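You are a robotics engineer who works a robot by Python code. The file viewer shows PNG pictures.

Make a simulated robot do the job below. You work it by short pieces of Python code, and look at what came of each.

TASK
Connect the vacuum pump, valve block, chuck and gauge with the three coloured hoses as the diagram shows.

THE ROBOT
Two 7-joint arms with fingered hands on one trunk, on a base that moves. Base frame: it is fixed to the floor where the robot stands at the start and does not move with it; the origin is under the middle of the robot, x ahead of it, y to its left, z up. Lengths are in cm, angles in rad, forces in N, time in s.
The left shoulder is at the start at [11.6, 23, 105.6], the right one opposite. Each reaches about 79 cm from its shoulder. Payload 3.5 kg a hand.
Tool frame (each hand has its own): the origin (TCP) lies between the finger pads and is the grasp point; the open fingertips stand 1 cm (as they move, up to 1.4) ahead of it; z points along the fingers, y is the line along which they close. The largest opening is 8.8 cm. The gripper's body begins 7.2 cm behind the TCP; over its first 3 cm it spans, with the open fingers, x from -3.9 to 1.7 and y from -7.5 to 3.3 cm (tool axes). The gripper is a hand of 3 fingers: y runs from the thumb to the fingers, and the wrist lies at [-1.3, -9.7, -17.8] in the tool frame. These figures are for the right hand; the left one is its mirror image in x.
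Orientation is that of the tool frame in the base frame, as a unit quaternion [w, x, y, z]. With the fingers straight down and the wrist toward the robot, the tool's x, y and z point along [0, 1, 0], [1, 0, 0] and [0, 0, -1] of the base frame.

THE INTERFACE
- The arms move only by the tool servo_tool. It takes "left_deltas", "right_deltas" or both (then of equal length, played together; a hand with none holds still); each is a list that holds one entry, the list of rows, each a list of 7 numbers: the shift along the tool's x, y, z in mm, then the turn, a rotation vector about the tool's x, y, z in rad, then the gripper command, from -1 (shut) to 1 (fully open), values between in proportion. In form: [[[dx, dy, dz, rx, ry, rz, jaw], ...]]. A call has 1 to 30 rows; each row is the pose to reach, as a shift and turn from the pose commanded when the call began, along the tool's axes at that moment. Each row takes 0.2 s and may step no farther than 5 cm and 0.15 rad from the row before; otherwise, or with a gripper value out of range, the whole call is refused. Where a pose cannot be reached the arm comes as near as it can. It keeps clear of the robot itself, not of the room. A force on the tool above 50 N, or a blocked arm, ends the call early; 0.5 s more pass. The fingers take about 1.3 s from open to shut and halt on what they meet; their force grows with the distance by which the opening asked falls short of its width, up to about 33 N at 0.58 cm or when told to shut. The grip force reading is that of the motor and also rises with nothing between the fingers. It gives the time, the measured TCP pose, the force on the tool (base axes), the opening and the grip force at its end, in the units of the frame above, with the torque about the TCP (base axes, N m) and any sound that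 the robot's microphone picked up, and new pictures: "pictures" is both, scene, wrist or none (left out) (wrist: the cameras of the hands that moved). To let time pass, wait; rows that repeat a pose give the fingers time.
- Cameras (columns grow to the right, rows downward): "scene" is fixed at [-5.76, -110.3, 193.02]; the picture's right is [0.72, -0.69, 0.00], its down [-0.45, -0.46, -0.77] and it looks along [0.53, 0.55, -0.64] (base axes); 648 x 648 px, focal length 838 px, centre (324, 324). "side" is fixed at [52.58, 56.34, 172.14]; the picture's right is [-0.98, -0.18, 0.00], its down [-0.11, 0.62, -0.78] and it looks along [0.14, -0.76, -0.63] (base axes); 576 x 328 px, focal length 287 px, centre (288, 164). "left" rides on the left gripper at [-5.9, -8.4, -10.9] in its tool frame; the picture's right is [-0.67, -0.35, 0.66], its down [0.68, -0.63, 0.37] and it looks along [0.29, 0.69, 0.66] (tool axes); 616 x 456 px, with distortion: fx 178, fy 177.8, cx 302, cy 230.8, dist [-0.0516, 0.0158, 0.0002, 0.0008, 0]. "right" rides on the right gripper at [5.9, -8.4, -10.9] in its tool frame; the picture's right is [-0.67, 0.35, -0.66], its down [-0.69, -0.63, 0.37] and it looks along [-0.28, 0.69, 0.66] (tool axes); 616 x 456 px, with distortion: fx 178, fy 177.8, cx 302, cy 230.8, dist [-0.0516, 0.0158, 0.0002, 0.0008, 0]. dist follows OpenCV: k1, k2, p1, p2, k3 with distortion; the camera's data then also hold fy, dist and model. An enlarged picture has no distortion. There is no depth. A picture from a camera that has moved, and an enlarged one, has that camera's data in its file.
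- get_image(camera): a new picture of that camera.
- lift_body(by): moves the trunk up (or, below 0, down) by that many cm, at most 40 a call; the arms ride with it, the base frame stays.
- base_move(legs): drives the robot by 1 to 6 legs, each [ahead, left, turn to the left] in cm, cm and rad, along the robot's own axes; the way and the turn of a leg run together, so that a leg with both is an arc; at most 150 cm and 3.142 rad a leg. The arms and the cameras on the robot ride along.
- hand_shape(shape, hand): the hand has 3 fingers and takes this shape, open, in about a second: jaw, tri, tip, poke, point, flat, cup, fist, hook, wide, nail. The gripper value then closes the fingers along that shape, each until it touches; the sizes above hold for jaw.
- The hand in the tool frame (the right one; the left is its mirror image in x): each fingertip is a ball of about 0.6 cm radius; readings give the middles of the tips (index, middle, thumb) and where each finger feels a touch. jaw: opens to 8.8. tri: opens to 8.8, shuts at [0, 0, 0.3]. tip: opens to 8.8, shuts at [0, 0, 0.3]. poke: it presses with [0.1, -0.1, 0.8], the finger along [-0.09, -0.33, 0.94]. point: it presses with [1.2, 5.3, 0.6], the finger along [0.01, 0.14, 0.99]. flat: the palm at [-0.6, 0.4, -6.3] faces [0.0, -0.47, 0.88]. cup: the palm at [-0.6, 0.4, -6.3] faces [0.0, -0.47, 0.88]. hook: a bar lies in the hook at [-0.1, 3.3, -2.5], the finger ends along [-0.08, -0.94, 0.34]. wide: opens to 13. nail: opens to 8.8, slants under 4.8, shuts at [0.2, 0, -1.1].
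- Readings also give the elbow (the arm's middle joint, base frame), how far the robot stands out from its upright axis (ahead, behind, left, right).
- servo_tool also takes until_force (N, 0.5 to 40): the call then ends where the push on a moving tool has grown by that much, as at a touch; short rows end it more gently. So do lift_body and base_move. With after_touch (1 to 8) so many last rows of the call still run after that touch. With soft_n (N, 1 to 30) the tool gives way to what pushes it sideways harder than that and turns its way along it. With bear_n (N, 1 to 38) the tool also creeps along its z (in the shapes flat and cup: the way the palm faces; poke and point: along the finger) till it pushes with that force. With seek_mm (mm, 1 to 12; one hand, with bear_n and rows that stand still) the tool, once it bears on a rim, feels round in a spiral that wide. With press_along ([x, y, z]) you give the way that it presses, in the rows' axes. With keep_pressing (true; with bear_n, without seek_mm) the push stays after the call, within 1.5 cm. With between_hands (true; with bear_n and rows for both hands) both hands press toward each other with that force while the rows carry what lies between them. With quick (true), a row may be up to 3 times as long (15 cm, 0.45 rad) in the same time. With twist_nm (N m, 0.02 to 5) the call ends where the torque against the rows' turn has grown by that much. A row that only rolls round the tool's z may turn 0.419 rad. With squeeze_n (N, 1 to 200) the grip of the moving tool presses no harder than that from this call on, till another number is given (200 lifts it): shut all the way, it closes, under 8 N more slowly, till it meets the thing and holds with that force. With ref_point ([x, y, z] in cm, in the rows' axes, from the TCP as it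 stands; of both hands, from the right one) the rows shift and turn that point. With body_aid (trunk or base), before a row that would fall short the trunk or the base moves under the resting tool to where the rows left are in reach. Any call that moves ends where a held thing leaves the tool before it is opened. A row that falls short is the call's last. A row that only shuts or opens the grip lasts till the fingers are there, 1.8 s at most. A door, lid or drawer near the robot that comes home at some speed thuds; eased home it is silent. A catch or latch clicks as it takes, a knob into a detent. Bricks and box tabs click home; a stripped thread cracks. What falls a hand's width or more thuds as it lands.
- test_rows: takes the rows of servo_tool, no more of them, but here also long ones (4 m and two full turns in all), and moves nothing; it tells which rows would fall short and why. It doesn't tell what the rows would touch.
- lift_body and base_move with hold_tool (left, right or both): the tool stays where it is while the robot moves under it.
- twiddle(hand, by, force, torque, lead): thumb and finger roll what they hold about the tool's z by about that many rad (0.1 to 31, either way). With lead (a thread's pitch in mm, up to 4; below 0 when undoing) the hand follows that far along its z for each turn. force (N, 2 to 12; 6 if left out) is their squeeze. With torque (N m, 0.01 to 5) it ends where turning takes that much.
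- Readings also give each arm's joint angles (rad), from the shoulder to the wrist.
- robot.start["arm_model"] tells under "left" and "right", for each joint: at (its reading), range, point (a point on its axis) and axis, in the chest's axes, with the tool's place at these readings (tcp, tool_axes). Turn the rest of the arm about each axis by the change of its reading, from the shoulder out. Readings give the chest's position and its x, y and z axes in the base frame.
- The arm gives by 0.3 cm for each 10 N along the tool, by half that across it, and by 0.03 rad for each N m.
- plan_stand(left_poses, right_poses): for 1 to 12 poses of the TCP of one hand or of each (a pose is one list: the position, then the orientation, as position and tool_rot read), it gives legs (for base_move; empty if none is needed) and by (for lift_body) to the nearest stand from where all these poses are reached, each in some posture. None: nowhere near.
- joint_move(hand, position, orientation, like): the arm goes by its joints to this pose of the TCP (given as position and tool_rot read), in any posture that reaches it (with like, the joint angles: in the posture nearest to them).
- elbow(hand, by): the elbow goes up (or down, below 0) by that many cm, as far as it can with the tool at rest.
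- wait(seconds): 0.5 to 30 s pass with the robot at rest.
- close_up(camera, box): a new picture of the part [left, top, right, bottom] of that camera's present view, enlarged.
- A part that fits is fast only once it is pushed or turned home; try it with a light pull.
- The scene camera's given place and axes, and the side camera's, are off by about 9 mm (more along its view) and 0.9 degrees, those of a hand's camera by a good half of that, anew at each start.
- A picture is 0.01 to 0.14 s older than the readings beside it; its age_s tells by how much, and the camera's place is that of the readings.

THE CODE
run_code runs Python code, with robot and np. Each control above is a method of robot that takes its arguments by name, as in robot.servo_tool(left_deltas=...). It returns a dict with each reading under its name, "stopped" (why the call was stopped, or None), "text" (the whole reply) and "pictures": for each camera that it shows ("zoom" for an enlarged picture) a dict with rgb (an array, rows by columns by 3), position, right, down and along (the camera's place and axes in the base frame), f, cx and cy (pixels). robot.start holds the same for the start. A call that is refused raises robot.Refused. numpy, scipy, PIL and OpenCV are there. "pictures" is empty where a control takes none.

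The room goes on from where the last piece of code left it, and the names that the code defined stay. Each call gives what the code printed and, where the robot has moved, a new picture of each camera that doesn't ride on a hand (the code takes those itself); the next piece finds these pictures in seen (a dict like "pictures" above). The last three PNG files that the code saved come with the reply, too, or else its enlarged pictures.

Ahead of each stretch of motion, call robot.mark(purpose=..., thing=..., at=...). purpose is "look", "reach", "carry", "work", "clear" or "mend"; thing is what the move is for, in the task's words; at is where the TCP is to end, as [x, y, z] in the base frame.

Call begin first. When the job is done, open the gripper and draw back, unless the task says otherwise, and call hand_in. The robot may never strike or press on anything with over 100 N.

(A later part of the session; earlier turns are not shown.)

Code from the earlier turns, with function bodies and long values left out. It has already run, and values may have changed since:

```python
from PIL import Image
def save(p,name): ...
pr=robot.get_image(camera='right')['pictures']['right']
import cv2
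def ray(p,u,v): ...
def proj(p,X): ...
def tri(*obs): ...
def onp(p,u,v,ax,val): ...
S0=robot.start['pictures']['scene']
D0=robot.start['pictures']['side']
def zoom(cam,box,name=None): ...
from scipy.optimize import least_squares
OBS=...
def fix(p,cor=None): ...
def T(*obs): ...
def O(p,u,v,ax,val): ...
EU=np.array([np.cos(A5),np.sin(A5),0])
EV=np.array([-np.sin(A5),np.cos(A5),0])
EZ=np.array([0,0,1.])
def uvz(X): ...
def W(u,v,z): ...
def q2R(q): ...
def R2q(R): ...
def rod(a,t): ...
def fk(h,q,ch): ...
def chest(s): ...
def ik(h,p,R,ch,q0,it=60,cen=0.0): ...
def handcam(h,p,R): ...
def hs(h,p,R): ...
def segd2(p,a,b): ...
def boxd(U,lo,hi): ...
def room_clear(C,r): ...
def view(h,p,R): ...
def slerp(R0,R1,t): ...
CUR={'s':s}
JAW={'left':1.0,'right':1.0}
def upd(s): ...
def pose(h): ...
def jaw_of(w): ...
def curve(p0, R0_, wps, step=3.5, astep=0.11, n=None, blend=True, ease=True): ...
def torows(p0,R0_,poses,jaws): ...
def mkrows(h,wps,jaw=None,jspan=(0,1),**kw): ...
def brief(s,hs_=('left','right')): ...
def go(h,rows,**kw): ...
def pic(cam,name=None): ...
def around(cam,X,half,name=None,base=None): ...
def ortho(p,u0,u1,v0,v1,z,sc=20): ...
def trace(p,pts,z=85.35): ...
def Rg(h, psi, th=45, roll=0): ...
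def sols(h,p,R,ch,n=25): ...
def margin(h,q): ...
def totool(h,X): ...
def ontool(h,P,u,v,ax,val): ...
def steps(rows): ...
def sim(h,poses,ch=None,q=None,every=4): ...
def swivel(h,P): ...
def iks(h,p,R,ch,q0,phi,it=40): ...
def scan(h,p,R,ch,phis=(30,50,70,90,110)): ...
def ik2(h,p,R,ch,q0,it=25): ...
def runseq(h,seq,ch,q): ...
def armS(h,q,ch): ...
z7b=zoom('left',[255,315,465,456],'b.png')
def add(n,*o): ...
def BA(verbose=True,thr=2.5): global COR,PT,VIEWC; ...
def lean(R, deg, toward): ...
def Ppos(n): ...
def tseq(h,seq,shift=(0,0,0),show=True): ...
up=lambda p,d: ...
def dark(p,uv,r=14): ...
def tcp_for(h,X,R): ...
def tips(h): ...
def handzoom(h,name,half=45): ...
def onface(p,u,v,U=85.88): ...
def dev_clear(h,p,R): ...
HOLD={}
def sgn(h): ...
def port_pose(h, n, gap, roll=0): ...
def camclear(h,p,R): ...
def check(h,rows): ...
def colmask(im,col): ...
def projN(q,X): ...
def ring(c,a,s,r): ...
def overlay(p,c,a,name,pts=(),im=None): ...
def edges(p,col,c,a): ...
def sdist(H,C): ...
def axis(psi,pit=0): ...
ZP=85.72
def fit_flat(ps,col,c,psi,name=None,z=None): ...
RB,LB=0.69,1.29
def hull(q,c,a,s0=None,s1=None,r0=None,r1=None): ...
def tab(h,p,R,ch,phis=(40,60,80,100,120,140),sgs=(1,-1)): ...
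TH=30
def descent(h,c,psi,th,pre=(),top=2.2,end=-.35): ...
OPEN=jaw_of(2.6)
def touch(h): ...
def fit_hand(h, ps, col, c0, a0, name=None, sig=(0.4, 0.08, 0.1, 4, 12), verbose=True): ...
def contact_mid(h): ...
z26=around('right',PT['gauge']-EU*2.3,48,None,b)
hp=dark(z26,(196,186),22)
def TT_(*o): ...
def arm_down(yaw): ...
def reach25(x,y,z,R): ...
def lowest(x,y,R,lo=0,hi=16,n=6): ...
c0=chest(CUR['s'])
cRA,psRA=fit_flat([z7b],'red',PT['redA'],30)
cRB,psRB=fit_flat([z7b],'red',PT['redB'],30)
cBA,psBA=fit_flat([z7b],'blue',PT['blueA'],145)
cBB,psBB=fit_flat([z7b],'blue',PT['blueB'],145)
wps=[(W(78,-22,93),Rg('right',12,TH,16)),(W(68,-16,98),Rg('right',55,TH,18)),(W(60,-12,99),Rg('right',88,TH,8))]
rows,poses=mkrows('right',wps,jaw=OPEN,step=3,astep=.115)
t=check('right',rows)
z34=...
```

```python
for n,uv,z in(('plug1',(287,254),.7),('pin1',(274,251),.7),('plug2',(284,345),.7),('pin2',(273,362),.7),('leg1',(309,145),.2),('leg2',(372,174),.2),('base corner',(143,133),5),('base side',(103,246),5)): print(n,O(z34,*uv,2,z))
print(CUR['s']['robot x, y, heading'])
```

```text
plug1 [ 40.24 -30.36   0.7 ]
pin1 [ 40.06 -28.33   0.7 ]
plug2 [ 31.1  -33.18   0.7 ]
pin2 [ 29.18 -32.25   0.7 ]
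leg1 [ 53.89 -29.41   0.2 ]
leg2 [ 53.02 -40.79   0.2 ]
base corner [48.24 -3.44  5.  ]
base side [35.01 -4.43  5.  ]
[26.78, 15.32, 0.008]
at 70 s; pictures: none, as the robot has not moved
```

```python
for sh in((-0.5,-15.3,0),(1,-18,0)):
    print(sh)
    tseq('left',[('via',W(70,17,94)+np.array(sh)*.0,Rg('left',25,TH)),('redA',cRA,Rg('left',psRA,TH)),('up',cRA+EZ*4,Rg('left',30,TH)),('pump',Ppos('pump'),Rg('left',0,TH,-5)),('back',W(77,24,93),Rg('left',15,TH)),('redB',cRB,Rg('left',psRB,TH)),('up',cRB+EZ*3.5,Rg('left',20,TH)),('supply',Ppos('supply'),Rg('left',0,TH,-5))],sh)
chx=(c0[0]+[-.5,-15.3,0],c0[1])
for n,p,R in(('redA',cRA,Rg('left',psRA,TH)),('pump',Ppos('pump'),Rg('left',0,TH,-5)),('redB',cRB,Rg('left',psRB,TH)),('supply',Ppos('supply'),Rg('left',0,TH,-5))):
    print('  ',n); tab('left',p,R,chx,(90,105,120,135),(-1,))
```

```text
(-0.5, -15.3, 0)
   left ['via', 'redA', 'up', 'pump', 'back', 'redB', 'up', 'supply'] -> every row is in reach
(1, -18, 0)
   left ['via', 'redA', 'up', 'pump', 'back', 'redB', 'up', 'supply'] -> every row is in reach
   redA
      90:[1.4 0.2 -1.5|2.2 -2.7 -1.6|z109] 105:[1.5 0.2 -1.7|2.2 -2.4 -1.8|z112] 120:[1.7 0.2 -1.9|2.3 -2.2 -2.0|z115] 135:[1.8 0.1 -2.1|2.4 -2.0 -2.1|z117]
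   pump
      90:[1.3 0.8 -1.3|1.3 -2.0 -2.9|z111] 105:[1.5 0.8 -1.6|1.4 -1.8 -2.8|z116] 120:[1.7 0.7 -1.9|1.5 -1.6 -2.8|z120] 135:[1.8 0.7 -2.1|1.6 -1.4 -2.8|z123]
   redB
      90:[1.4 0.0 -1.4|2.1 -2.6 -1.9|z109] 105:[1.5 0.0 -1.7|2.2 -2.4 -2.0|z111] 120:[1.6 0.0 -1.9|2.3 -2.2 -2.1|z113] 135:[1.7 -0.0 -2.1|2.4 -2.1 -2.2|z114]
   supply
      90:[1.4 0.4 -1.4|1.5 -2.1 -2.7|z111] 105:[1.6 0.4 -1.6|1.6 -1.9 -2.7|z115] 120:[1.7 0.4 -1.9|1.7 -1.7 -2.7|z119] 135:[1.9 0.3 -2.1|1.8 -1.5 -2.7|z122]
at 70 s; pictures: scene, side
```

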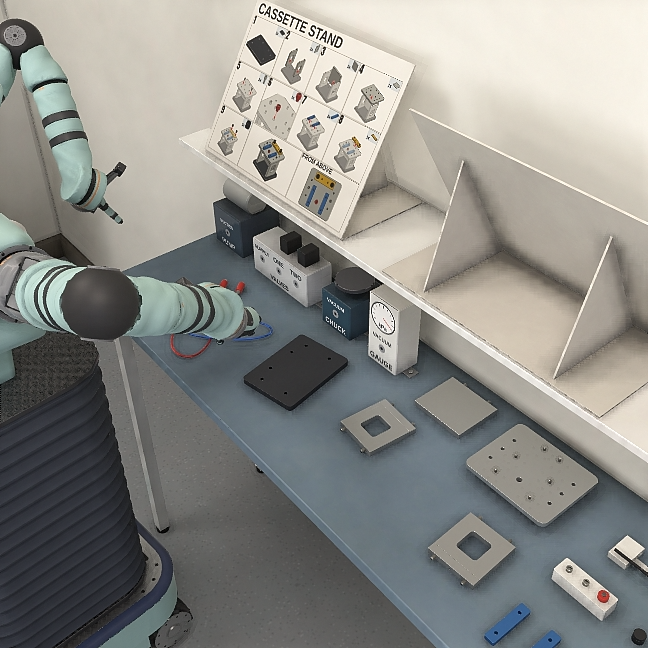

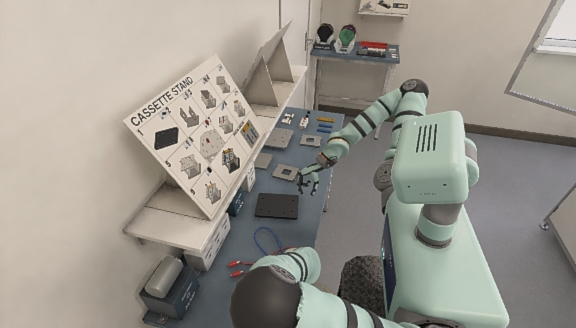

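```python
robot.mark(purpose='reach',thing='red hose plug',at=[float(x) for x in cRA])
s=upd(robot.base_move(legs=[[-0.3,-15.8,-0.008]])); print(s['robot x, y, heading'],s['stopped'],s['left_position'],s['right_position'])
R=Rg('left',psRA,TH); G=tcp_for('left',cRA,R); print(dev_clear('left',G,R),camclear('left',G,R),camclear('left',tcp_for('left',cRB,R),R))
rows,poses=mkrows('left',[(G+EZ*3.5,R)],jaw=OPEN,jspan=(0,.8),step=3,astep=.1); t=check('left',rows); print(len(rows),t)
if 'every row' in t:
    s=go('left',rows); print(s['left_fingertips'])
    p35=pic('left'); z35=around('left',(cRA+cRB)/2,50,'a.png',p35); z36=around('left',PT['pump'],50,'b.png',p35)
    print(proj(fix(z36),PT['pump']),proj(fix(z35),cRA),proj(fix(z35),cRB))
```

```text
[26.36, -0.11, -0.002] None [64.31, 16.78, 100.09] [58.1, -33.27, 98.99]
{'knobs': (3.8, 13), 'table': (0.1, 1)} {'valves': 4.2, 'knobs': 3.8} {'valves': 3.0, 'knobs': 1.5}
8 every row is in reach
t 74.7 stopped None
left [77.32, 10.42, 89.63] uvz [76.12 17.12 89.63] F [-0.4, 0.0, -0.5] T [-0.03, 0.01, 0.0] open 2.62 grip 0.0 q [1.887, 0.227, -2.117, 1.246, 2.457, -1.96, -2.054] el [62.08, 16.26, 121.94]
    left joints allow a turn about the tool's z of: [1.745, -2.443]
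[[-0.03, 1.78, 0.25], [0.71, -0.33, -3.95], [0.0, -1.91, 0.25]]
[304.49 235.58] [276.65 144.83] [349.13 315.81]
at 75 s; pictures: scene, side, a.png, b.png
```

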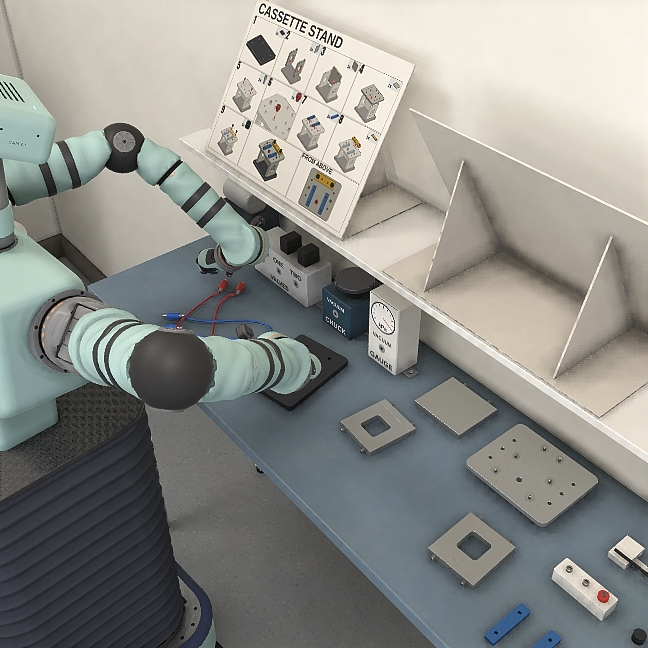

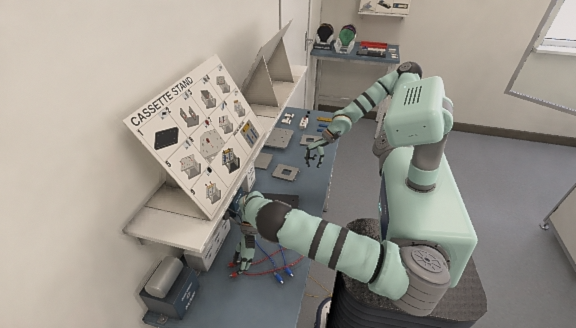

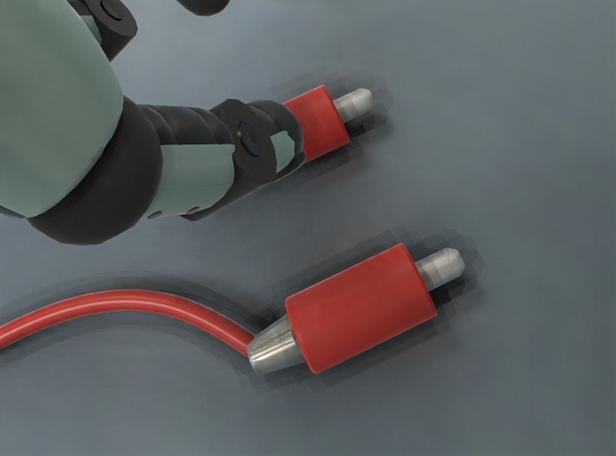

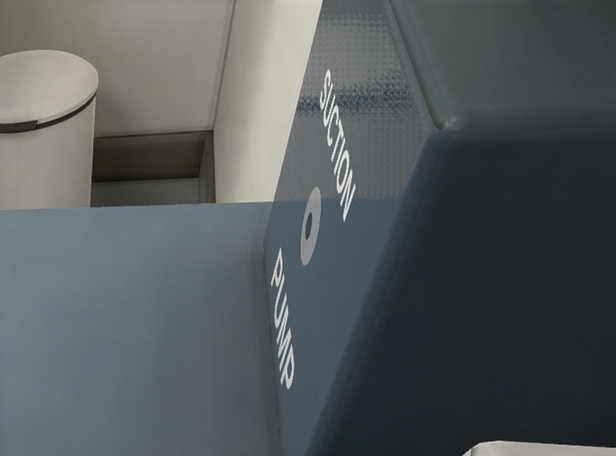

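```python
c1,ps1=fit_flat([z35],'red',cRB,psRB); c2,ps2=fit_flat([z35],'red',cRA+(c1-cRB),psRA)
add('redB',(z35,*proj(fix(z35),c1))); add('redA',(z35,*proj(fix(z35),c2))); add('pump',(z36,309.5,226))
for n,c in(('redA',cRA),('redB',cRB),('blueA',cBA),('blueB',cBB)):
    OBS[n]=[o for o in OBS[n] if o[0] is not z7b]+[(z7b,*proj(fix(z7b),c))]
BA(thr=3.5)
cRB,psRB=fit_flat([z35],'red',PT['redB'],psRB); cRA,_=fit_flat([z35],'red',PT['redA'],psRA)
```

```text
fit red [78.89 14.29 85.72] psi 38.6 med res 0.45
fit red [76.49 17.37 85.72] psi 39.1 med res 0.52
scene [ 0.84 -0.65  0.29] [ 0.02  0.24 -1.3 ] +- [0.35 0.34 0.3 ]
side [-0.09  0.4  -0.22] [-0.19 -0.12 -0.12] +- [0.31 0.28 0.22]
left [-0.15 -0.2  -0.18] [ 0.55 -0.01 -0.34] +- [0.12 0.11 0.14]
right [-0.07 -0.41 -0.38] [-0.54 -0.11 -0.29] +- [0.09 0.1  0.14]
pump uvz [85.82 29.05 89.46] +- [0.1  0.09 0.15]
supply uvz [85.8  15.42 89.45] +- [0.09 0.07 0.15]
one uvz [85.88  9.46 89.45] +- [0.09 0.07 0.15]
two uvz [85.91  3.46 89.44] +- [0.08 0.07 0.15]
chuck uvz [85.94 -9.6  89.46] +- [0.07 0.06 0.15]
gauge uvz [ 86.02 -23.38  89.46] +- [0.06 0.06 0.15]
h1 uvz [ 77.61 -10.69  86.35] +- [0.07 0.06 0.15]
redA uvz [76.37 17.24 85.62] +- [0.09 0.07 0.15]
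redB uvz [78.78 14.18 85.62] +- [0.09 0.06 0.15]
blueA uvz [62.63 14.88 85.62] +- [0.09 0.08 0.15]
blueB uvz [60.22 11.81 85.62] +- [0.09 0.08 0.15]
yelA uvz [ 59.62 -32.78  85.62] +- [0.07 0.07 0.15]
yelB uvz [ 63.54 -33.08  85.62] +- [0.07 0.07 0.15]
  res known scene [ 1.32 -7.35]
  res known side [-3.55  0.42]
fit red [78.82 14.23 85.72] psi 38.5 med res 0.51
fit red [76.43 17.26 85.72] psi 39.4 med res 0.71
at 75 s; pictures: none, as the robot has not moved
```

```python
def down_to(h,c,psi,th,n0=2):
    R,G,dn=descent(h,c,psi,th); p0,R0_=pose(h)
    poses=[(p0+(G+EZ*2.1-p0)*t,slerp(R0_,R,t)) for t in np.linspace(0,1,n0+1)[1:]]+dn
    rows=torows(p0,R0_,poses,[JAW[h]]*len(poses)); s=go(h,rows,until_force=2.5); print(tips(h)[[0,2]]); return s
def close(h,sq,dz=-0.1,n=2):
    p0,R0_=pose(h); d=R0_.T@(EZ*dz)*10
    s=go(h,[[*map(float,d),0,0,0,-1.0]]*n,squeeze_n=sq); print(s[h+'_fingertips'],tips(h)[[0,2]]); return s
robot.mark(purpose='reach',thing='red hose plug',at=[float(x) for x in cRA])
s=down_to('left',cRA,psRA,TH)
tp=tips('left'); print('mid off',(tp[0]+tp[2])/2-uvz(cRA))
if tp[[0,2],2].max()<86.15:
    s=close('left',14,dz=min(0,85.72-tp[[0,2],2].mean()+.05))
z37=handzoom('left','a.png')
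```

```text
t 77.4 stopped stopped in row 9 (left hand): the force on the tool changed by as much as was asked; the commanded pose now lies on the row's line, as far along as the tool got
left [77.36, 10.62, 86.13] uvz [76.14 17.32 86.13] F [-0.2, -0.7, 2.2] T [-0.04, -0.02, 0.01] open 2.53 grip 0.1 q [1.749, 0.209, -2.039, 1.161, 2.356, -2.025, -2.019] el [62.18, 17.17, 118.05]
    left_touch: [-, -, [0.36, -2.14, 1.03]]
    left joints allow a turn about the tool's z of: [1.745, -2.269]
    stopped in row 9 (left hand): the force on the tool changed by as much as was asked; the commanded pose now lies on the row's line, as far along as the tool got
[[74.97 18.81 85.89]
 [77.47 15.93 85.93]]
mid off [-0.21  0.11  0.19]
t 78.3 stopped None
left [77.34, 10.64, 86.11] uvz [76.12 17.34 86.11] F [0.3, -0.6, 3.0] T [-0.03, -0.03, -0.01] open 1.16 grip 2.9 q [1.747, 0.211, -2.039, 1.162, 2.356, -2.025, -2.018] el [62.18, 17.17, 118.05]
    left_touch: [[0.09, 0.79, 0.41], -, [0.26, -1.32, 0.8]]
    left joints allow a turn about the tool's z of: [1.745, -2.269]
[[0.06, 1.09, 0.37], [0.71, -0.33, -3.95], [-0.07, -1.24, 0.3]] [[75.53 18.27 85.76]
 [77.07 16.51 85.89]]
at 78 s; pictures: scene, side, a.png
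```

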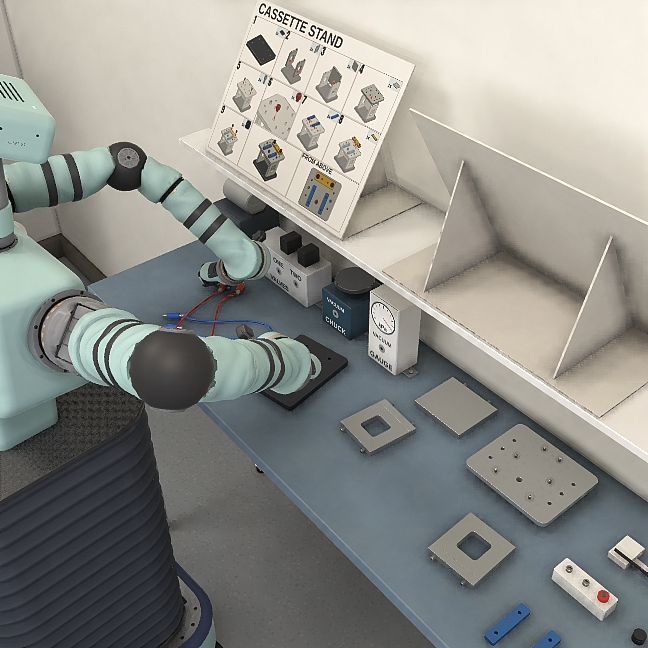

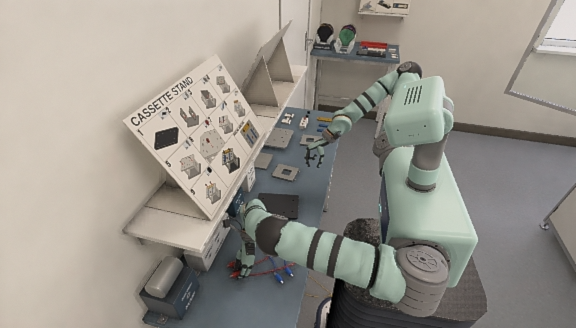

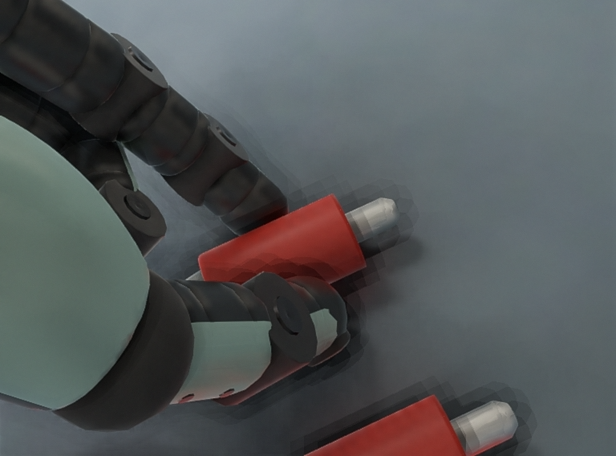

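```python
p0,R0_=pose('left')
robot.mark(purpose='carry',thing='red hose plug to the pump port',at=[float(x) for x in Ppos('pump')])
s=go('left',torows(p0,R0_,[(p0+EZ*d,R0_) for d in(0,.15,.4)],[-1]*3)); print(s['left_fingertips'],tips('left')[[0,2]])
z38=handzoom('left','a.png')
```

```text
t 79.4 stopped None
left [77.4, 10.55, 86.33] uvz [76.19 17.26 86.33] F [-0.5, -0.9, -0.5] T [0.02, -0.02, 0.01] open 1.24 grip 6.3 q [1.754, 0.213, -2.037, 1.166, 2.361, -2.03, -2.018] el [62.46, 16.88, 118.62]
    left_touch: [[-0.01, 0.76, 0.29], -, [0.06, -0.67, 0.29]]
    left joints allow a turn about the tool's z of: [1.745, -2.269]
[[-0.02, 1.0, 0.3], [0.66, -0.36, -4.65], [-0.12, -1.14, 0.25]] [[75.68 18.14 86.08]
 [77.09 16.52 86.18]]
at 79 s; pictures: scene, side, a.png
```

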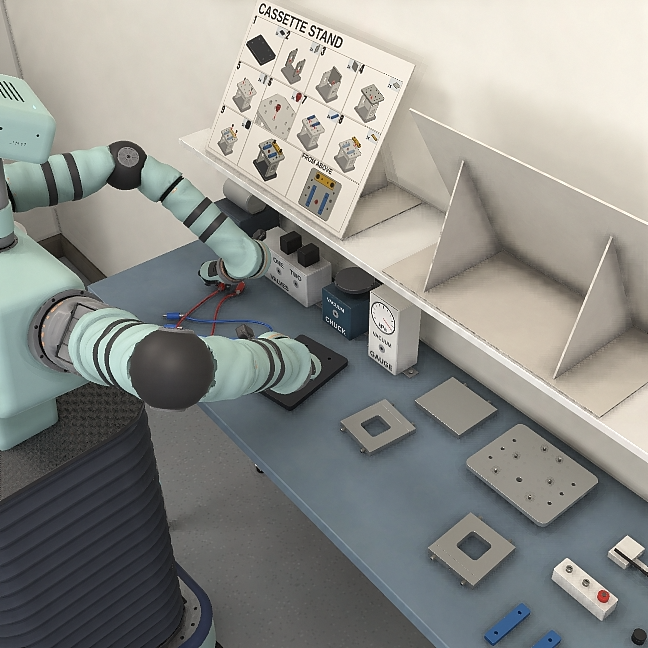

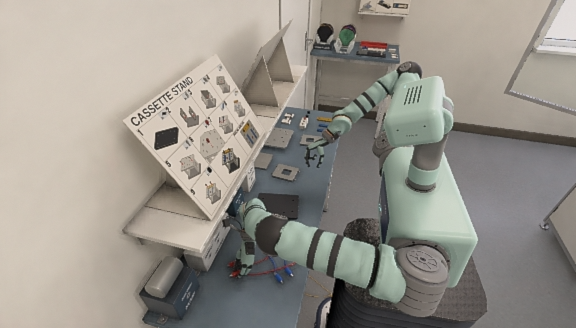

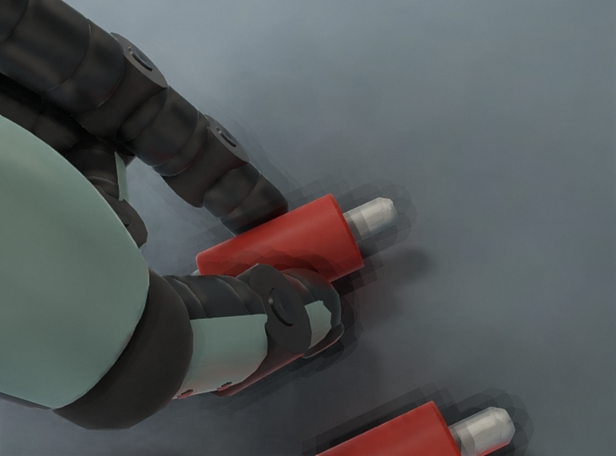

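```python
def a_nom(h,th): return np.array([sgn(h)*np.cos(np.radians(th)),0,np.sin(np.radians(th))])
c,a=fit_hand('left',[z38],'red',np.array([0,0,.4])+a_nom('left',TH)*.15,a_nom('left',TH),None,sig=(.4,.1,.1,3,3)); HOLD['left']=(c,a)
p0,R0_=pose('left'); ROLL=-5
wps=[(p0+EZ*2.5+EV*1.0,slerp(R0_,Rg('left',0,TH,ROLL),.12)),(port_pose('left','pump',3.5,ROLL)[0]-EV*2.0,Rg('left',8,TH,ROLL)),port_pose('left','pump',.8,ROLL)]
rows,poses=mkrows('left',wps,step=1.8,astep=.09); t=check('left',rows); print(len(rows),t,camclear('left',*port_pose('left','pump',-.87,ROLL)))
def portviews(h,n,names=('a.png','b.png')):
    p,R=pose(h); b=dict(handcam(h,p,R),rgb=pr['rgb'])
    return around(h,PT[n]-EU*1.8,45,names[0],b),around('scene',PT[n]-EU*1.8,54,names[1],dict(S0))
if 'every row' in t:
    s=go('left',rows); print(s['left_fingertips'])
    z39,z40=portviews('left','pump'); z41=around('side',PT['pump']-EU*1.8,27,'c.png',dict(D0))
```

```text
in hand: d(ax,y,w,yaw,pitch) [-0.29 -0.05  0.07  0.63 -0.03] c [ 0.15 -0.05  0.39] a [-0.87  0.01  0.5 ] tilt 30.0 med res 0.88
11 every row is in reach {'pump': 4.7, 'motor': 3.7, 'shelf': 4.9}
t 82.7 stopped None
left [84.86, 21.7, 89.88] uvz [82.65 29.01 89.88] F [0.1, 0.1, 0.4] T [-0.01, 0.0, -0.01] open 1.09 grip 6.3 q [1.665, 0.817, -1.883, 1.651, 1.475, -1.642, -2.719] el [60.89, 34.68, 121.18]
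    left_touch: [[-0.12, 0.75, 0.42], -, [-0.14, -0.71, 0.26]]
    left joints allow a turn about the tool's z of: [1.222, -6.283]
[[-0.02, 1.0, 0.3], [0.64, -0.18, -4.91], [-0.08, -1.02, 0.16]]
at 83 s; pictures: scene, side, a.png, b.png, c.png
```

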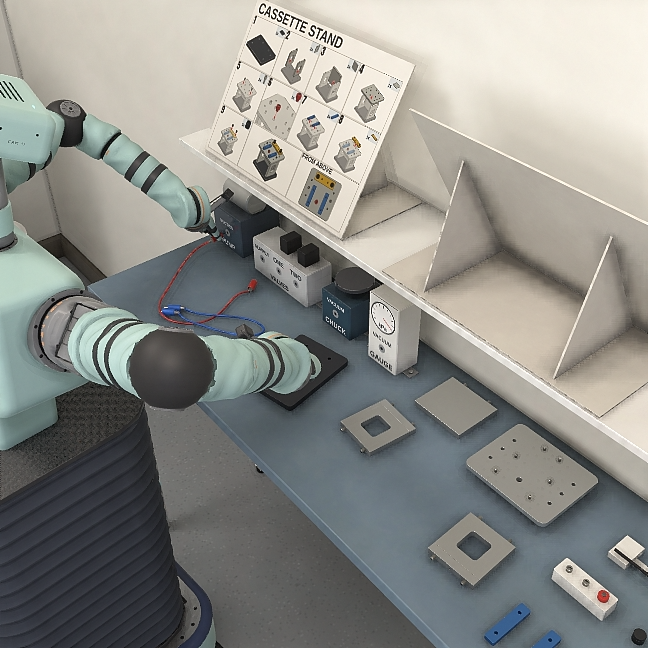

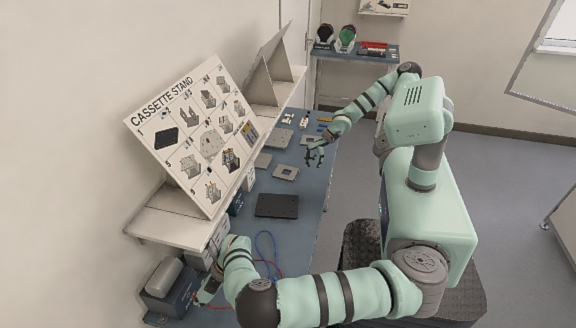

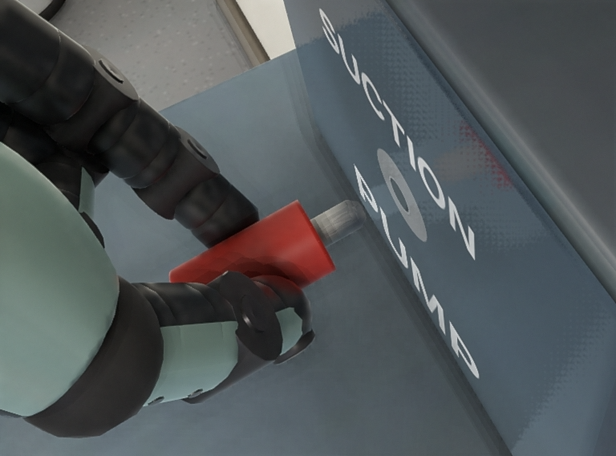

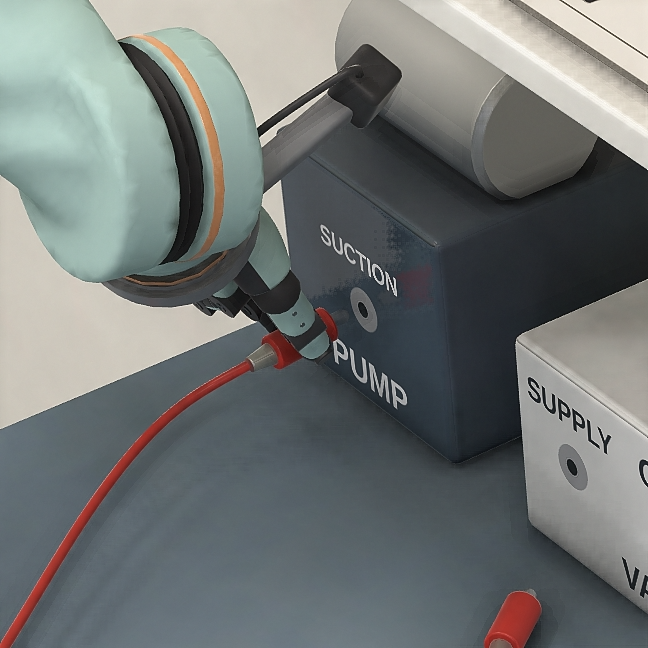

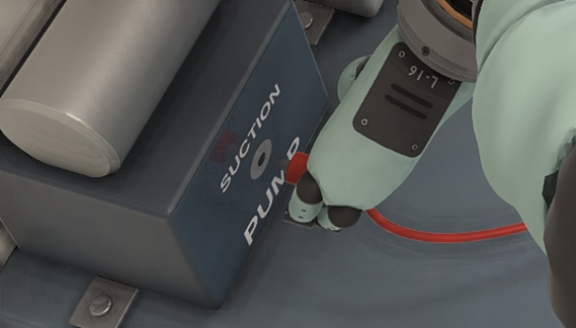

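```python
def shifted(p,n,uv):
    q=dict(p); d=np.array(uv[:2],float)-proj(fix(p),PT[n]); q['cx']=p['cx']+d[0]; q['cy']=p['cy']+d[1]; return q,d
def edges2(p,col,c,a):
    q=fix(p); rpx=q['f']*RB/((c-q['position'])@q['along']); m=colmask(p['rgb'],col).astype(np.uint8)
    Hm_=np.zeros(m.shape,np.uint8); cv2.fillConvexPoly(Hm_,np.round(hull(q,c,a)).astype(np.int32),1); k=int(rpx*1.1)|1
    m&=cv2.dilate(Hm_,cv2.getStructuringElement(cv2.MORPH_ELLIPSE,(k,k))); m=cv2.morphologyEx(m,cv2.MORPH_OPEN,np.ones((3,3),np.uint8))
    cs,_=cv2.findContours(m,cv2.RETR_EXTERNAL,cv2.CHAIN_APPROX_NONE); cs=[c_[:,0,:]+.5 for c_ in cs if len(c_)>15]
    if not cs: return np.zeros((0,2))
    C=np.vstack(cs); return C[::max(1,len(C)//90)]
def fit_world(views,col,c0,a0,pts=(),sig=(.4,.15,.15,4,8),names=()):
    # pts: (view index, s along the axis, u, v)
    ey=np.cross(EZ,a0); ey/=np.linalg.norm(ey); ew=np.cross(a0,ey); sg=np.array(sig,float)
    def model(x):
        a=a0+ey*np.tan(np.radians(x[3]))+ew*np.tan(np.radians(x[4])); return c0+x[0]*a0+x[1]*ey+x[2]*ew,a/np.linalg.norm(a)
    Q=[fix(p) for p in views]; x=np.zeros(5); st_=np.array([.01,.01,.01,.3,.3])
    for fs in(8,3,1.2):
        E=[edges2(p,col,*model(x)) for p in views]
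        def r(x):
            c,a=model(x); o=np.concatenate([sdist(hull(q,c,a),C) for q,C in zip(Q,E) if len(C)]); o=np.where(o>0,np.log1p(np.maximum(o,0)/1.5)*1.5,o)
            k=[(projN(Q[i],c+a*s_)-(u,v))/1.0 for i,s_,u,v in pts]
            return np.r_[np.sign(o)*fs*np.sqrt(np.log1p((o/fs)**2))/2.0,x/sg,np.ravel(k)]
        x=least_squares(r,x,x_scale=st_*10,jac=lambda x:np.stack([(r(x+d)-r(x-d))/(2*d.sum()) for d in np.diag(st_)],1),max_nfev=30).x
    return model(x)
def mosaic(views,c,a,n,name,half=130):
    T_=[]
    for p in views:
        im=overlay(p,c,a,None,[PT[n]]); u,v=projN(fix(p),(c+PT[n])/2); hw=max(45,int(fix(p)['f']*3.2/((c-p['position'])@p['along'])))
        T_.append(cv2.resize(cv2.getRectSubPix(im,(2*hw,2*hw),(float(u),float(v))),(380,380),interpolation=cv2.INTER_CUBIC))
    Image.fromarray(np.hstack(T_)).save(name)
def report(n,c,a):
    au=uvz(a); e=uvz(c+2.2*a-PT[n]); print('tip-hole (u,v,z)',e,'yaw %.1f pitch %.1f'%(np.degrees(np.arctan2(au[1],au[0])),np.degrees(np.arcsin(au[2])))); return e
V=[]
for p_,uv in((z39,(402,195)),(z40,(364,310)),(z41,(262,159))):
    q,d=shifted(p_,'pump',uv); V.append(q); print(d); add('pump',(p_,*uv))
p,R=pose('left'); c,a=fit_world(V,'red',p+R@HOLD['left'][0],R@HOLD['left'][1],pts=[(1,-2.3,252,361)])
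e=report('pump',c,a); mosaic(V,c,a,'pump','a.png'); print('tool',R.T@(c-p),R.T@a)
```

```text
[-3.62  0.83]
[0.21 1.52]
[1.83 0.98]
tip-hole (u,v,z) [-0.78  0.12  0.02] yaw 5.6 pitch 0.2
tool [ 0.03 -0.02  0.46] [-0.87  0.1   0.49]
at 83 s; pictures: a.png
```

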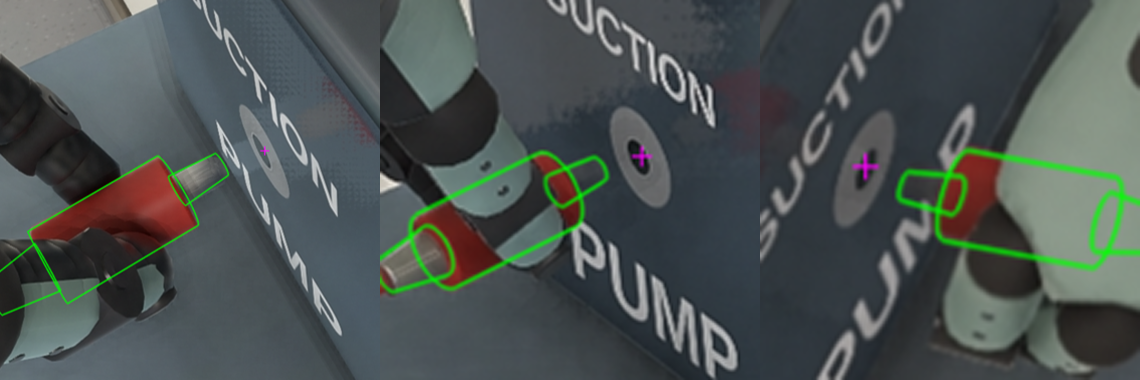

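```python
def align(h,n,c,a,gap,gain=1.0):
    p,R=pose(h); ax=np.cross(a,EU); sn=np.linalg.norm(ax); D=rod(ax/max(sn,1e-9),gain*np.arctan2(sn,a@EU))
    tip=c+2.2*a; goal=PT[n]-EU*gap; return goal+D@(p-tip),D@R
def measure(h,n,col,holes,pts=(),name='a.png',cams=('hand','scene','side')):
    p,R=pose(h); b=dict(handcam(h,p,R),rgb=pr['rgb']); V=[]
    for cam in cams:
        z=around(h,PT[n]-EU*1.8,45,None,b) if cam=='hand' else around(cam,PT[n]-EU*1.8,54 if cam=='scene' else 27,None,dict(S0 if cam=='scene' else D0))
        d=holes[cam]; q=dict(z); q['cx']+=d[0]; q['cy']+=d[1]; V.append(q)
    c,a=fit_world(V,col,p+R@HOLD[h][0],R@HOLD[h][1],pts=pts,sig=(.3,.1,.1,3,3)); e=report(n,c,a); mosaic(V,c,a,n,name); return c,a,e,V
p,R=pose('left'); HOLD['left']=(R.T@(c-p),R.T@a)
SH={'hand':(-3.62,.83),'scene':(.21,1.52),'side':(1.83,.98)}
p1,R1=align('left','pump',c,a,.15)
robot.mark(purpose='work',thing='red hose plug into the pump port',at=[float(x) for x in p1+EU*1.05])
s=go('left',torows(p,R,[(p+(p1-p)*t,slerp(R,R1,t)) for t in(.4,.8,1)],[-1]*3)); print('err',uvz(pose('left')[0]-p1))
c,a,e,V=measure('left','pump','red',SH)
```

```text
t 83.8 stopped None
left [85.54, 21.77, 89.87] uvz [83.32 29.14 89.87] F [0.0, 0.4, 0.4] T [0.0, -0.01, 0.01] open 1.09 grip 6.4 q [1.651, 0.85, -1.869, 1.665, 1.388, -1.569, -2.834] el [60.72, 35.6, 121.01]
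    left_touch: [[0.06, 0.71, 0.41], -, [-0.1, -0.74, 0.27]]
    left joints allow a turn about the tool's z of: [1.222, -6.283]
err [0.04 0.01 0.01]
tip-hole (u,v,z) [-0.13 -0.04  0.08] yaw 1.0 pitch 1.9
at 87 s; pictures: scene, side, a.png
```

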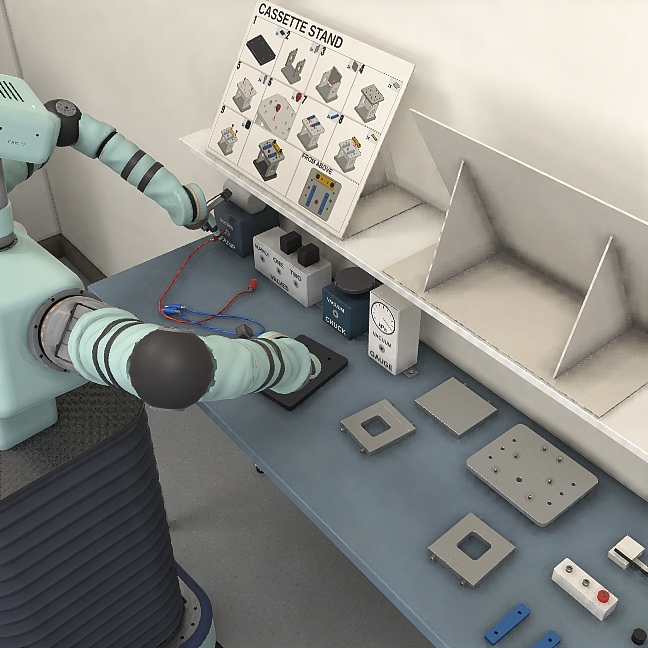

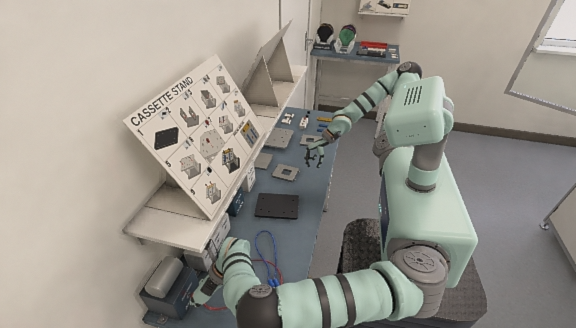

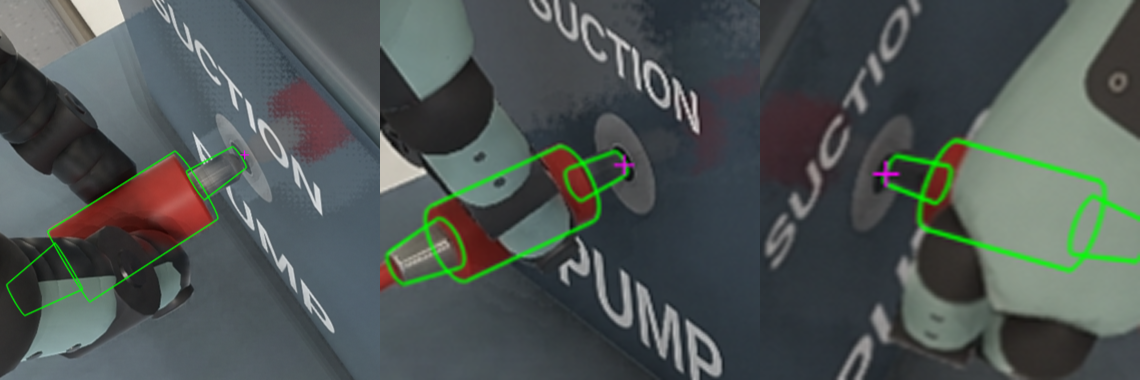

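```python
p,R=pose('left'); HOLD['left']=(R.T@(c-p),R.T@a); off=EV*.03-EZ*.05; PSTART=p.copy()
rows=torows(p,R,[(p+off+EU*d,R) for d in(.05,.17,.29,.41,.53,.65)],[-1]*6)
s=go('left',rows,until_force=3); print('moved',uvz(pose('left')[0]-p),s['left_fingertips'])
c,a,e,V=measure('left','pump','red',SH)
```

```text
t 92.1 stopped stopped in row 4 (left hand): the held thing left the tool; the commanded pose is now the measured one
left [85.89, 21.68, 89.94] uvz [83.67 29.08 89.94] F [0.1, -1.0, 0.9] T [0.01, 0.01, 0.02] open 0.23 grip 0.0 q [1.649, 0.845, -1.868, 1.655, 1.388, -1.566, -2.841] el [60.65, 35.66, 120.83]
    left joints allow a turn about the tool's z of: [1.222, -6.283]
    stopped in row 4 (left hand): the held thing left the tool; the commanded pose is now the measured one
moved [ 0.36 -0.06  0.07] [[-0.15, 0.67, 0.45], [0.67, -0.32, -3.94], [-0.03, -0.74, 0.21]]
tip-hole (u,v,z) [-0.03 -0.6  -0.09] yaw 2.3 pitch 2.6
at 92 s; pictures: scene, side, a.png
```

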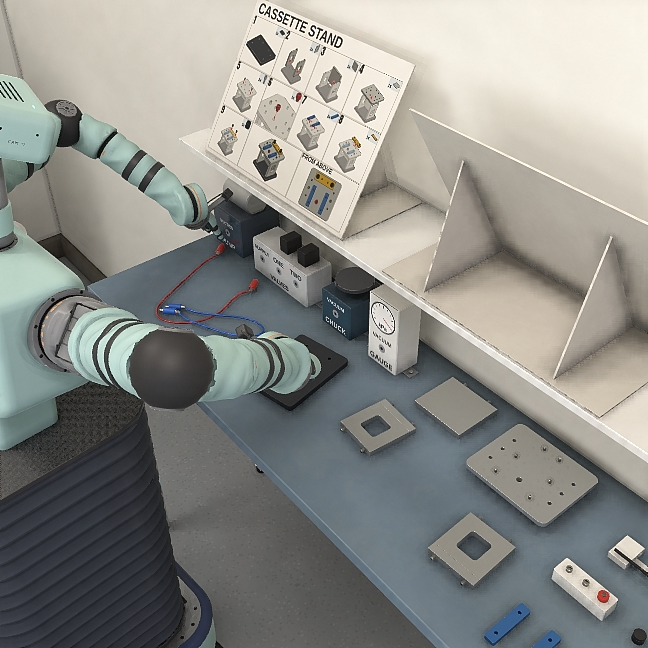

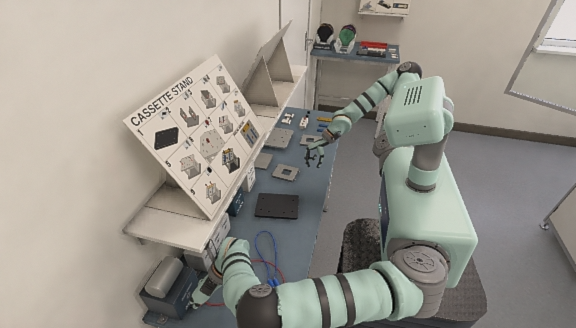

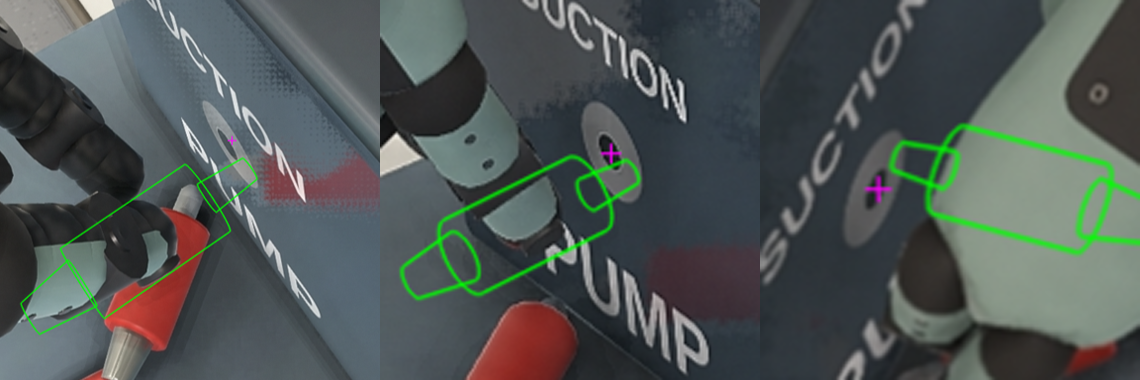

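```python
p42=pic('left'); z42=around('left',W(83,28,85.7),50,'a.png',p42)
z43=zoom('scene',[145,215,295,365],'b.png')
Image.fromarray(ortho(z43,54,88,-6,34,85.6,sc=18)).save('c.png')
```

```text
at 92 s; pictures: a.png, b.png, c.png
```

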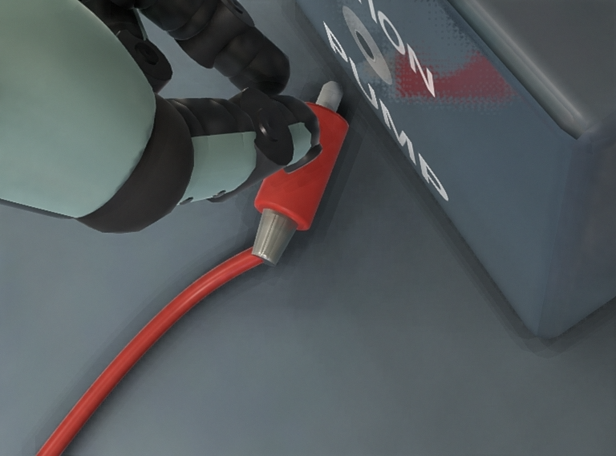

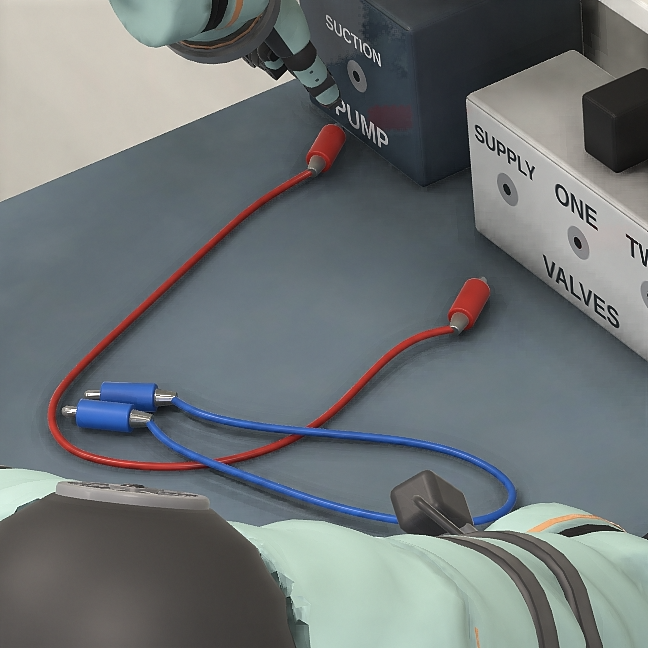

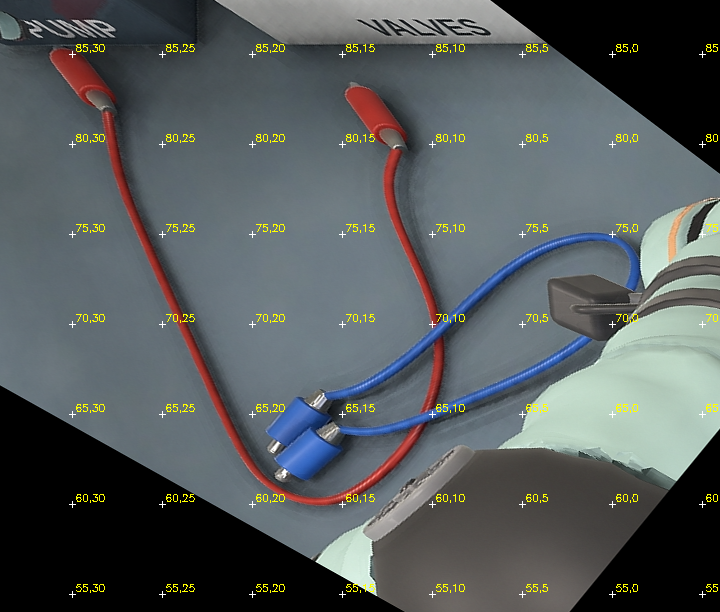

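```python
cRA,psRA=fit_flat([z42],'red',W(83.6,29.6,ZP),38)
z44=zoom('scene',[225,258,279,312]); cRB,psRB=fit_flat([z44],'red',W(81.4,13.4,ZP),33)
PN={'right':np.array([0.12,-0.1,-1.1]),'left':np.array([-0.12,-0.1,-1.1])}
def shelf_arm(h,q,ch):
    p,R,P,A=fk(h,q,ch); C=np.array([P[5]+(P[3]-P[5])*t for t in np.linspace(0,1,12)]); return float((boxd(uvz(C),[76.4,-90,114.6],[98,29.2,116])-np.r_[4.7,4.7,4.7,4.3,np.full(8,3.8)]).min())
def tab2(h,p,R,ch,phis,sgs):
    o=scan(h,p,R,ch,phis)
    for sg in sgs: print('     ',' '.join('%d:[%.1f|%.1f %.1f %.1f|z%d c%.1f]'%(ph,q[3],*q[4:],fk(h,q,ch)[2][3][2],shelf_arm(h,q,ch)) for (ph,s_),q in o.items() if s_==sg))
def chest_at(bx,by,L):
    # L: trunk height relative to the start
    pit=np.radians(np.interp(L,[-12.5,0,12.5,21,33],[27,16.6,6.5,1.5,.2])); z=np.interp(L,[-12.5,0,12.5,31],[88,103.96,117.3,135.8])
    return np.array([bx-2.7+29.5*np.sin(pit),by,z]),rod(np.array([0,1.,0]),pit)
for bx,by,L in((26.4,0,12.5),(26.4,-5,12.5),(22,-3,4),(22,8,4)):
    print(bx,by,L)
    for n in('pump','supply'):
        for ro in(0,-14):
            R=Rg('left',0,12,ro); p=PT[n]-EU*1.6-R@PN['left']; print('  ',n,ro); tab2('left',p,R,chest_at(bx,by,L),(60,80,100,120),(-1,1) if ro==0 else(-1,))
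```

```text
fit red [83.56 29.33 85.72] psi 39.5 med res 0.99
fit red [81.42 12.9  85.72] psi 36.0 med res 0.78
26.4 0 12.5
   pump 0
      60:[1.2|1.3 -2.4 3.1|z104 c4.4] 80:[1.2|1.5 -2.3 -3.1|z109 c3.8] 100:[1.3|1.7 -2.0 -3.1|z114 c2.9] 120:[1.3|1.8 -1.7 -3.1|z119 c1.6]
      60:[1.2|2.6 2.4 -1.9|z104 c4.4] 80:[1.2|3.0 2.3 -1.6|z109 c3.8] 100:[1.3|-2.8 2.0 -1.3|z114 c2.9] 120:[1.3|-2.4 1.7 -1.1|z119 c1.6]
   pump -14
      60:[1.3|1.4 -2.3 3.0|z104 c2.6] 80:[1.3|1.6 -2.0 3.0|z109 c2.2] 100:[1.3|1.7 -1.8 3.0|z115 c1.2] 120:[1.3|1.8 -1.5 3.0|z120 c0.3]
   supply 0
      60:[1.0|1.4 -2.5 -2.9|z106 c4.3] 80:[1.0|1.6 -2.3 -2.9|z109 c3.7] 100:[1.0|1.8 -2.1 -3.0|z113 c2.9] 120:[1.0|2.0 -1.9 -3.0|z117 c1.9]
      60:[1.0|2.5 2.5 -1.8|z106 c4.3] 80:[1.0|3.0 2.3 -1.5|z109 c3.7] 100:[1.0|-2.8 2.1 -1.3|z113 c2.9] 120:[1.0|-2.4 1.9 -1.1|z117 c1.9]
   supply -14
      60:[1.1|1.5 -2.3 -3.0|z106 c2.6] 80:[1.1|1.6 -2.1 -3.0|z110 c2.1] 100:[1.1|1.8 -1.9 -3.1|z115 c1.2] 120:[1.1|2.0 -1.6 -3.1|z119 c0.2]
26.4 -5 12.5
   pump 0
      60:[1.3|1.2 -2.4 3.0|z103 c4.4] 80:[1.3|1.4 -2.2 3.1|z108 c3.9] 100:[1.3|1.6 -2.0 3.1|z114 c2.9] 120:[1.3|1.7 -1.7 3.1|z119 c1.7]
      60:[1.3|2.6 2.4 -1.9|z103 c4.4] 80:[1.3|3.0 2.2 -1.6|z108 c3.9] 100:[1.3|-2.8 2.0 -1.3|z114 c2.9] 120:[1.3|-2.4 1.7 -1.1|z119 c1.7]
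   pump -14
      60:[1.3|1.4 -2.2 2.9|z104 c2.6] 80:[1.3|1.5 -2.0 2.9|z109 c2.3] 100:[1.3|1.7 -1.7 2.9|z115 c1.3] 120:[1.3|1.8 -1.4 2.9|z120 c0.3]
   supply 0
      60:[1.1|1.4 -2.6 -2.9|z104 c4.4] 80:[1.1|1.6 -2.4 -2.9|z109 c3.7] 100:[1.2|1.8 -2.1 -3.0|z114 c2.8] 120:[1.1|1.9 -1.8 -3.0|z118 c1.6]
      60:[1.1|2.5 2.6 -1.9|z104 c4.4] 80:[1.1|3.0 2.4 -1.5|z109 c3.7] 100:[1.2|-2.8 2.1 -1.2|z114 c2.8] 120:[1.2|-2.4 1.8 -1.0|z118 c1.6]
   supply -14
      60:[1.2|1.5 -2.3 -3.1|z105 c2.6] 80:[1.3|1.6 -2.1 -3.0|z110 c2.1] 100:[1.3|1.8 -1.8 -3.1|z115 c1.2] 120:[1.3|1.9 -1.6 3.1|z120 c0.0]
22 -3 4
   pump 0
      60:[1.3|1.6 -2.8 -3.0|z98 c4.4] 80:[1.3|1.7 -2.5 -3.1|z104 c4.4] 100:[1.3|1.8 -2.2 -3.1|z109 c3.7] 120:[1.3|1.9 -1.8 3.1|z115 c2.7]
      60:[1.3|2.3 2.8 -2.3|z98 c4.4] 80:[1.3|2.9 2.5 -1.8|z104 c4.4] 100:[1.3|-2.8 2.2 -1.5|z109 c3.7] 120:[1.3|-2.4 1.8 -1.2|z115 c2.7]
   pump -14
      60:[1.3|1.7 -2.5 3.1|z99 c2.6] 80:[1.4|1.8 -2.2 3.1|z105 c2.6] 100:[1.4|1.9 -1.9 3.0|z110 c2.0] 120:[1.4|2.0 -1.6 2.9|z116 c1.0]
   supply 0
      80:[1.2|1.9 -2.7 -2.8|z104 c4.4] 100:[1.2|2.0 -2.3 -2.9|z109 c3.7] 120:[1.2|2.1 -2.0 -3.0|z114 c2.8]
      80:[1.2|2.8 2.7 -1.8|z104 c4.4] 100:[1.2|-2.8 2.3 -1.4|z109 c3.7] 120:[1.2|-2.4 2.0 -1.2|z114 c2.8]
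   supply -14
      60:[1.2|1.8 -2.7 -2.8|z100 c2.6] 80:[1.2|1.9 -2.3 -2.9|z105 c2.6] 100:[1.3|2.0 -2.0 -3.0|z110 c2.0] 120:[1.3|2.1 -1.7 3.1|z115 c1.1]
22 8 4
   pump 0
      60:[1.1|1.8 -2.9 -2.7|z100 c4.4] 80:[1.1|1.8 -2.6 -2.9|z104 c4.4] 100:[1.1|1.9 -2.3 -3.0|z109 c3.7] 120:[1.1|2.1 -2.0 -3.1|z114 c2.9]
      60:[1.1|2.2 2.9 -2.3|z100 c4.4] 80:[1.1|2.9 2.6 -1.8|z104 c4.4] 100:[1.1|-2.8 2.3 -1.5|z109 c3.7] 120:[1.1|-2.4 2.0 -1.2|z114 c2.9]
   pump -14
      60:[1.2|1.7 -2.6 -2.9|z100 c2.6] 80:[1.2|1.8 -2.3 -3.0|z105 c2.6] 100:[1.2|1.9 -2.0 -3.1|z110 c2.0] 120:[1.2|2.1 -1.7 3.1|z115 c1.1]
   supply 0
      60:[0.6|1.5 -2.6 -3.0|z104 c4.4] 80:[0.6|1.7 -2.4 -3.0|z106 c4.3] 100:[0.6|2.0 -2.3 -3.0|z108 c3.9] 120:[0.6|2.2 -2.1 -3.1|z110 c3.5]
      60:[0.6|2.5 2.6 -1.9|z104 c4.4] 80:[0.6|3.0 2.4 -1.7|z106 c4.3] 100:[0.6|-2.8 2.3 -1.5|z108 c3.9] 120:[0.6|-2.4 2.1 -1.4|z110 c3.5]
   supply -14
      60:[0.9|1.6 -2.5 -2.9|z103 c2.6] 80:[0.9|1.8 -2.3 -3.0|z106 c2.6] 100:[0.9|2.0 -2.1 -3.0|z110 c2.1] 120:[0.9|2.2 -1.8 -3.1|z113 c1.5]
at 92 s; pictures: 320_zoom.png
```

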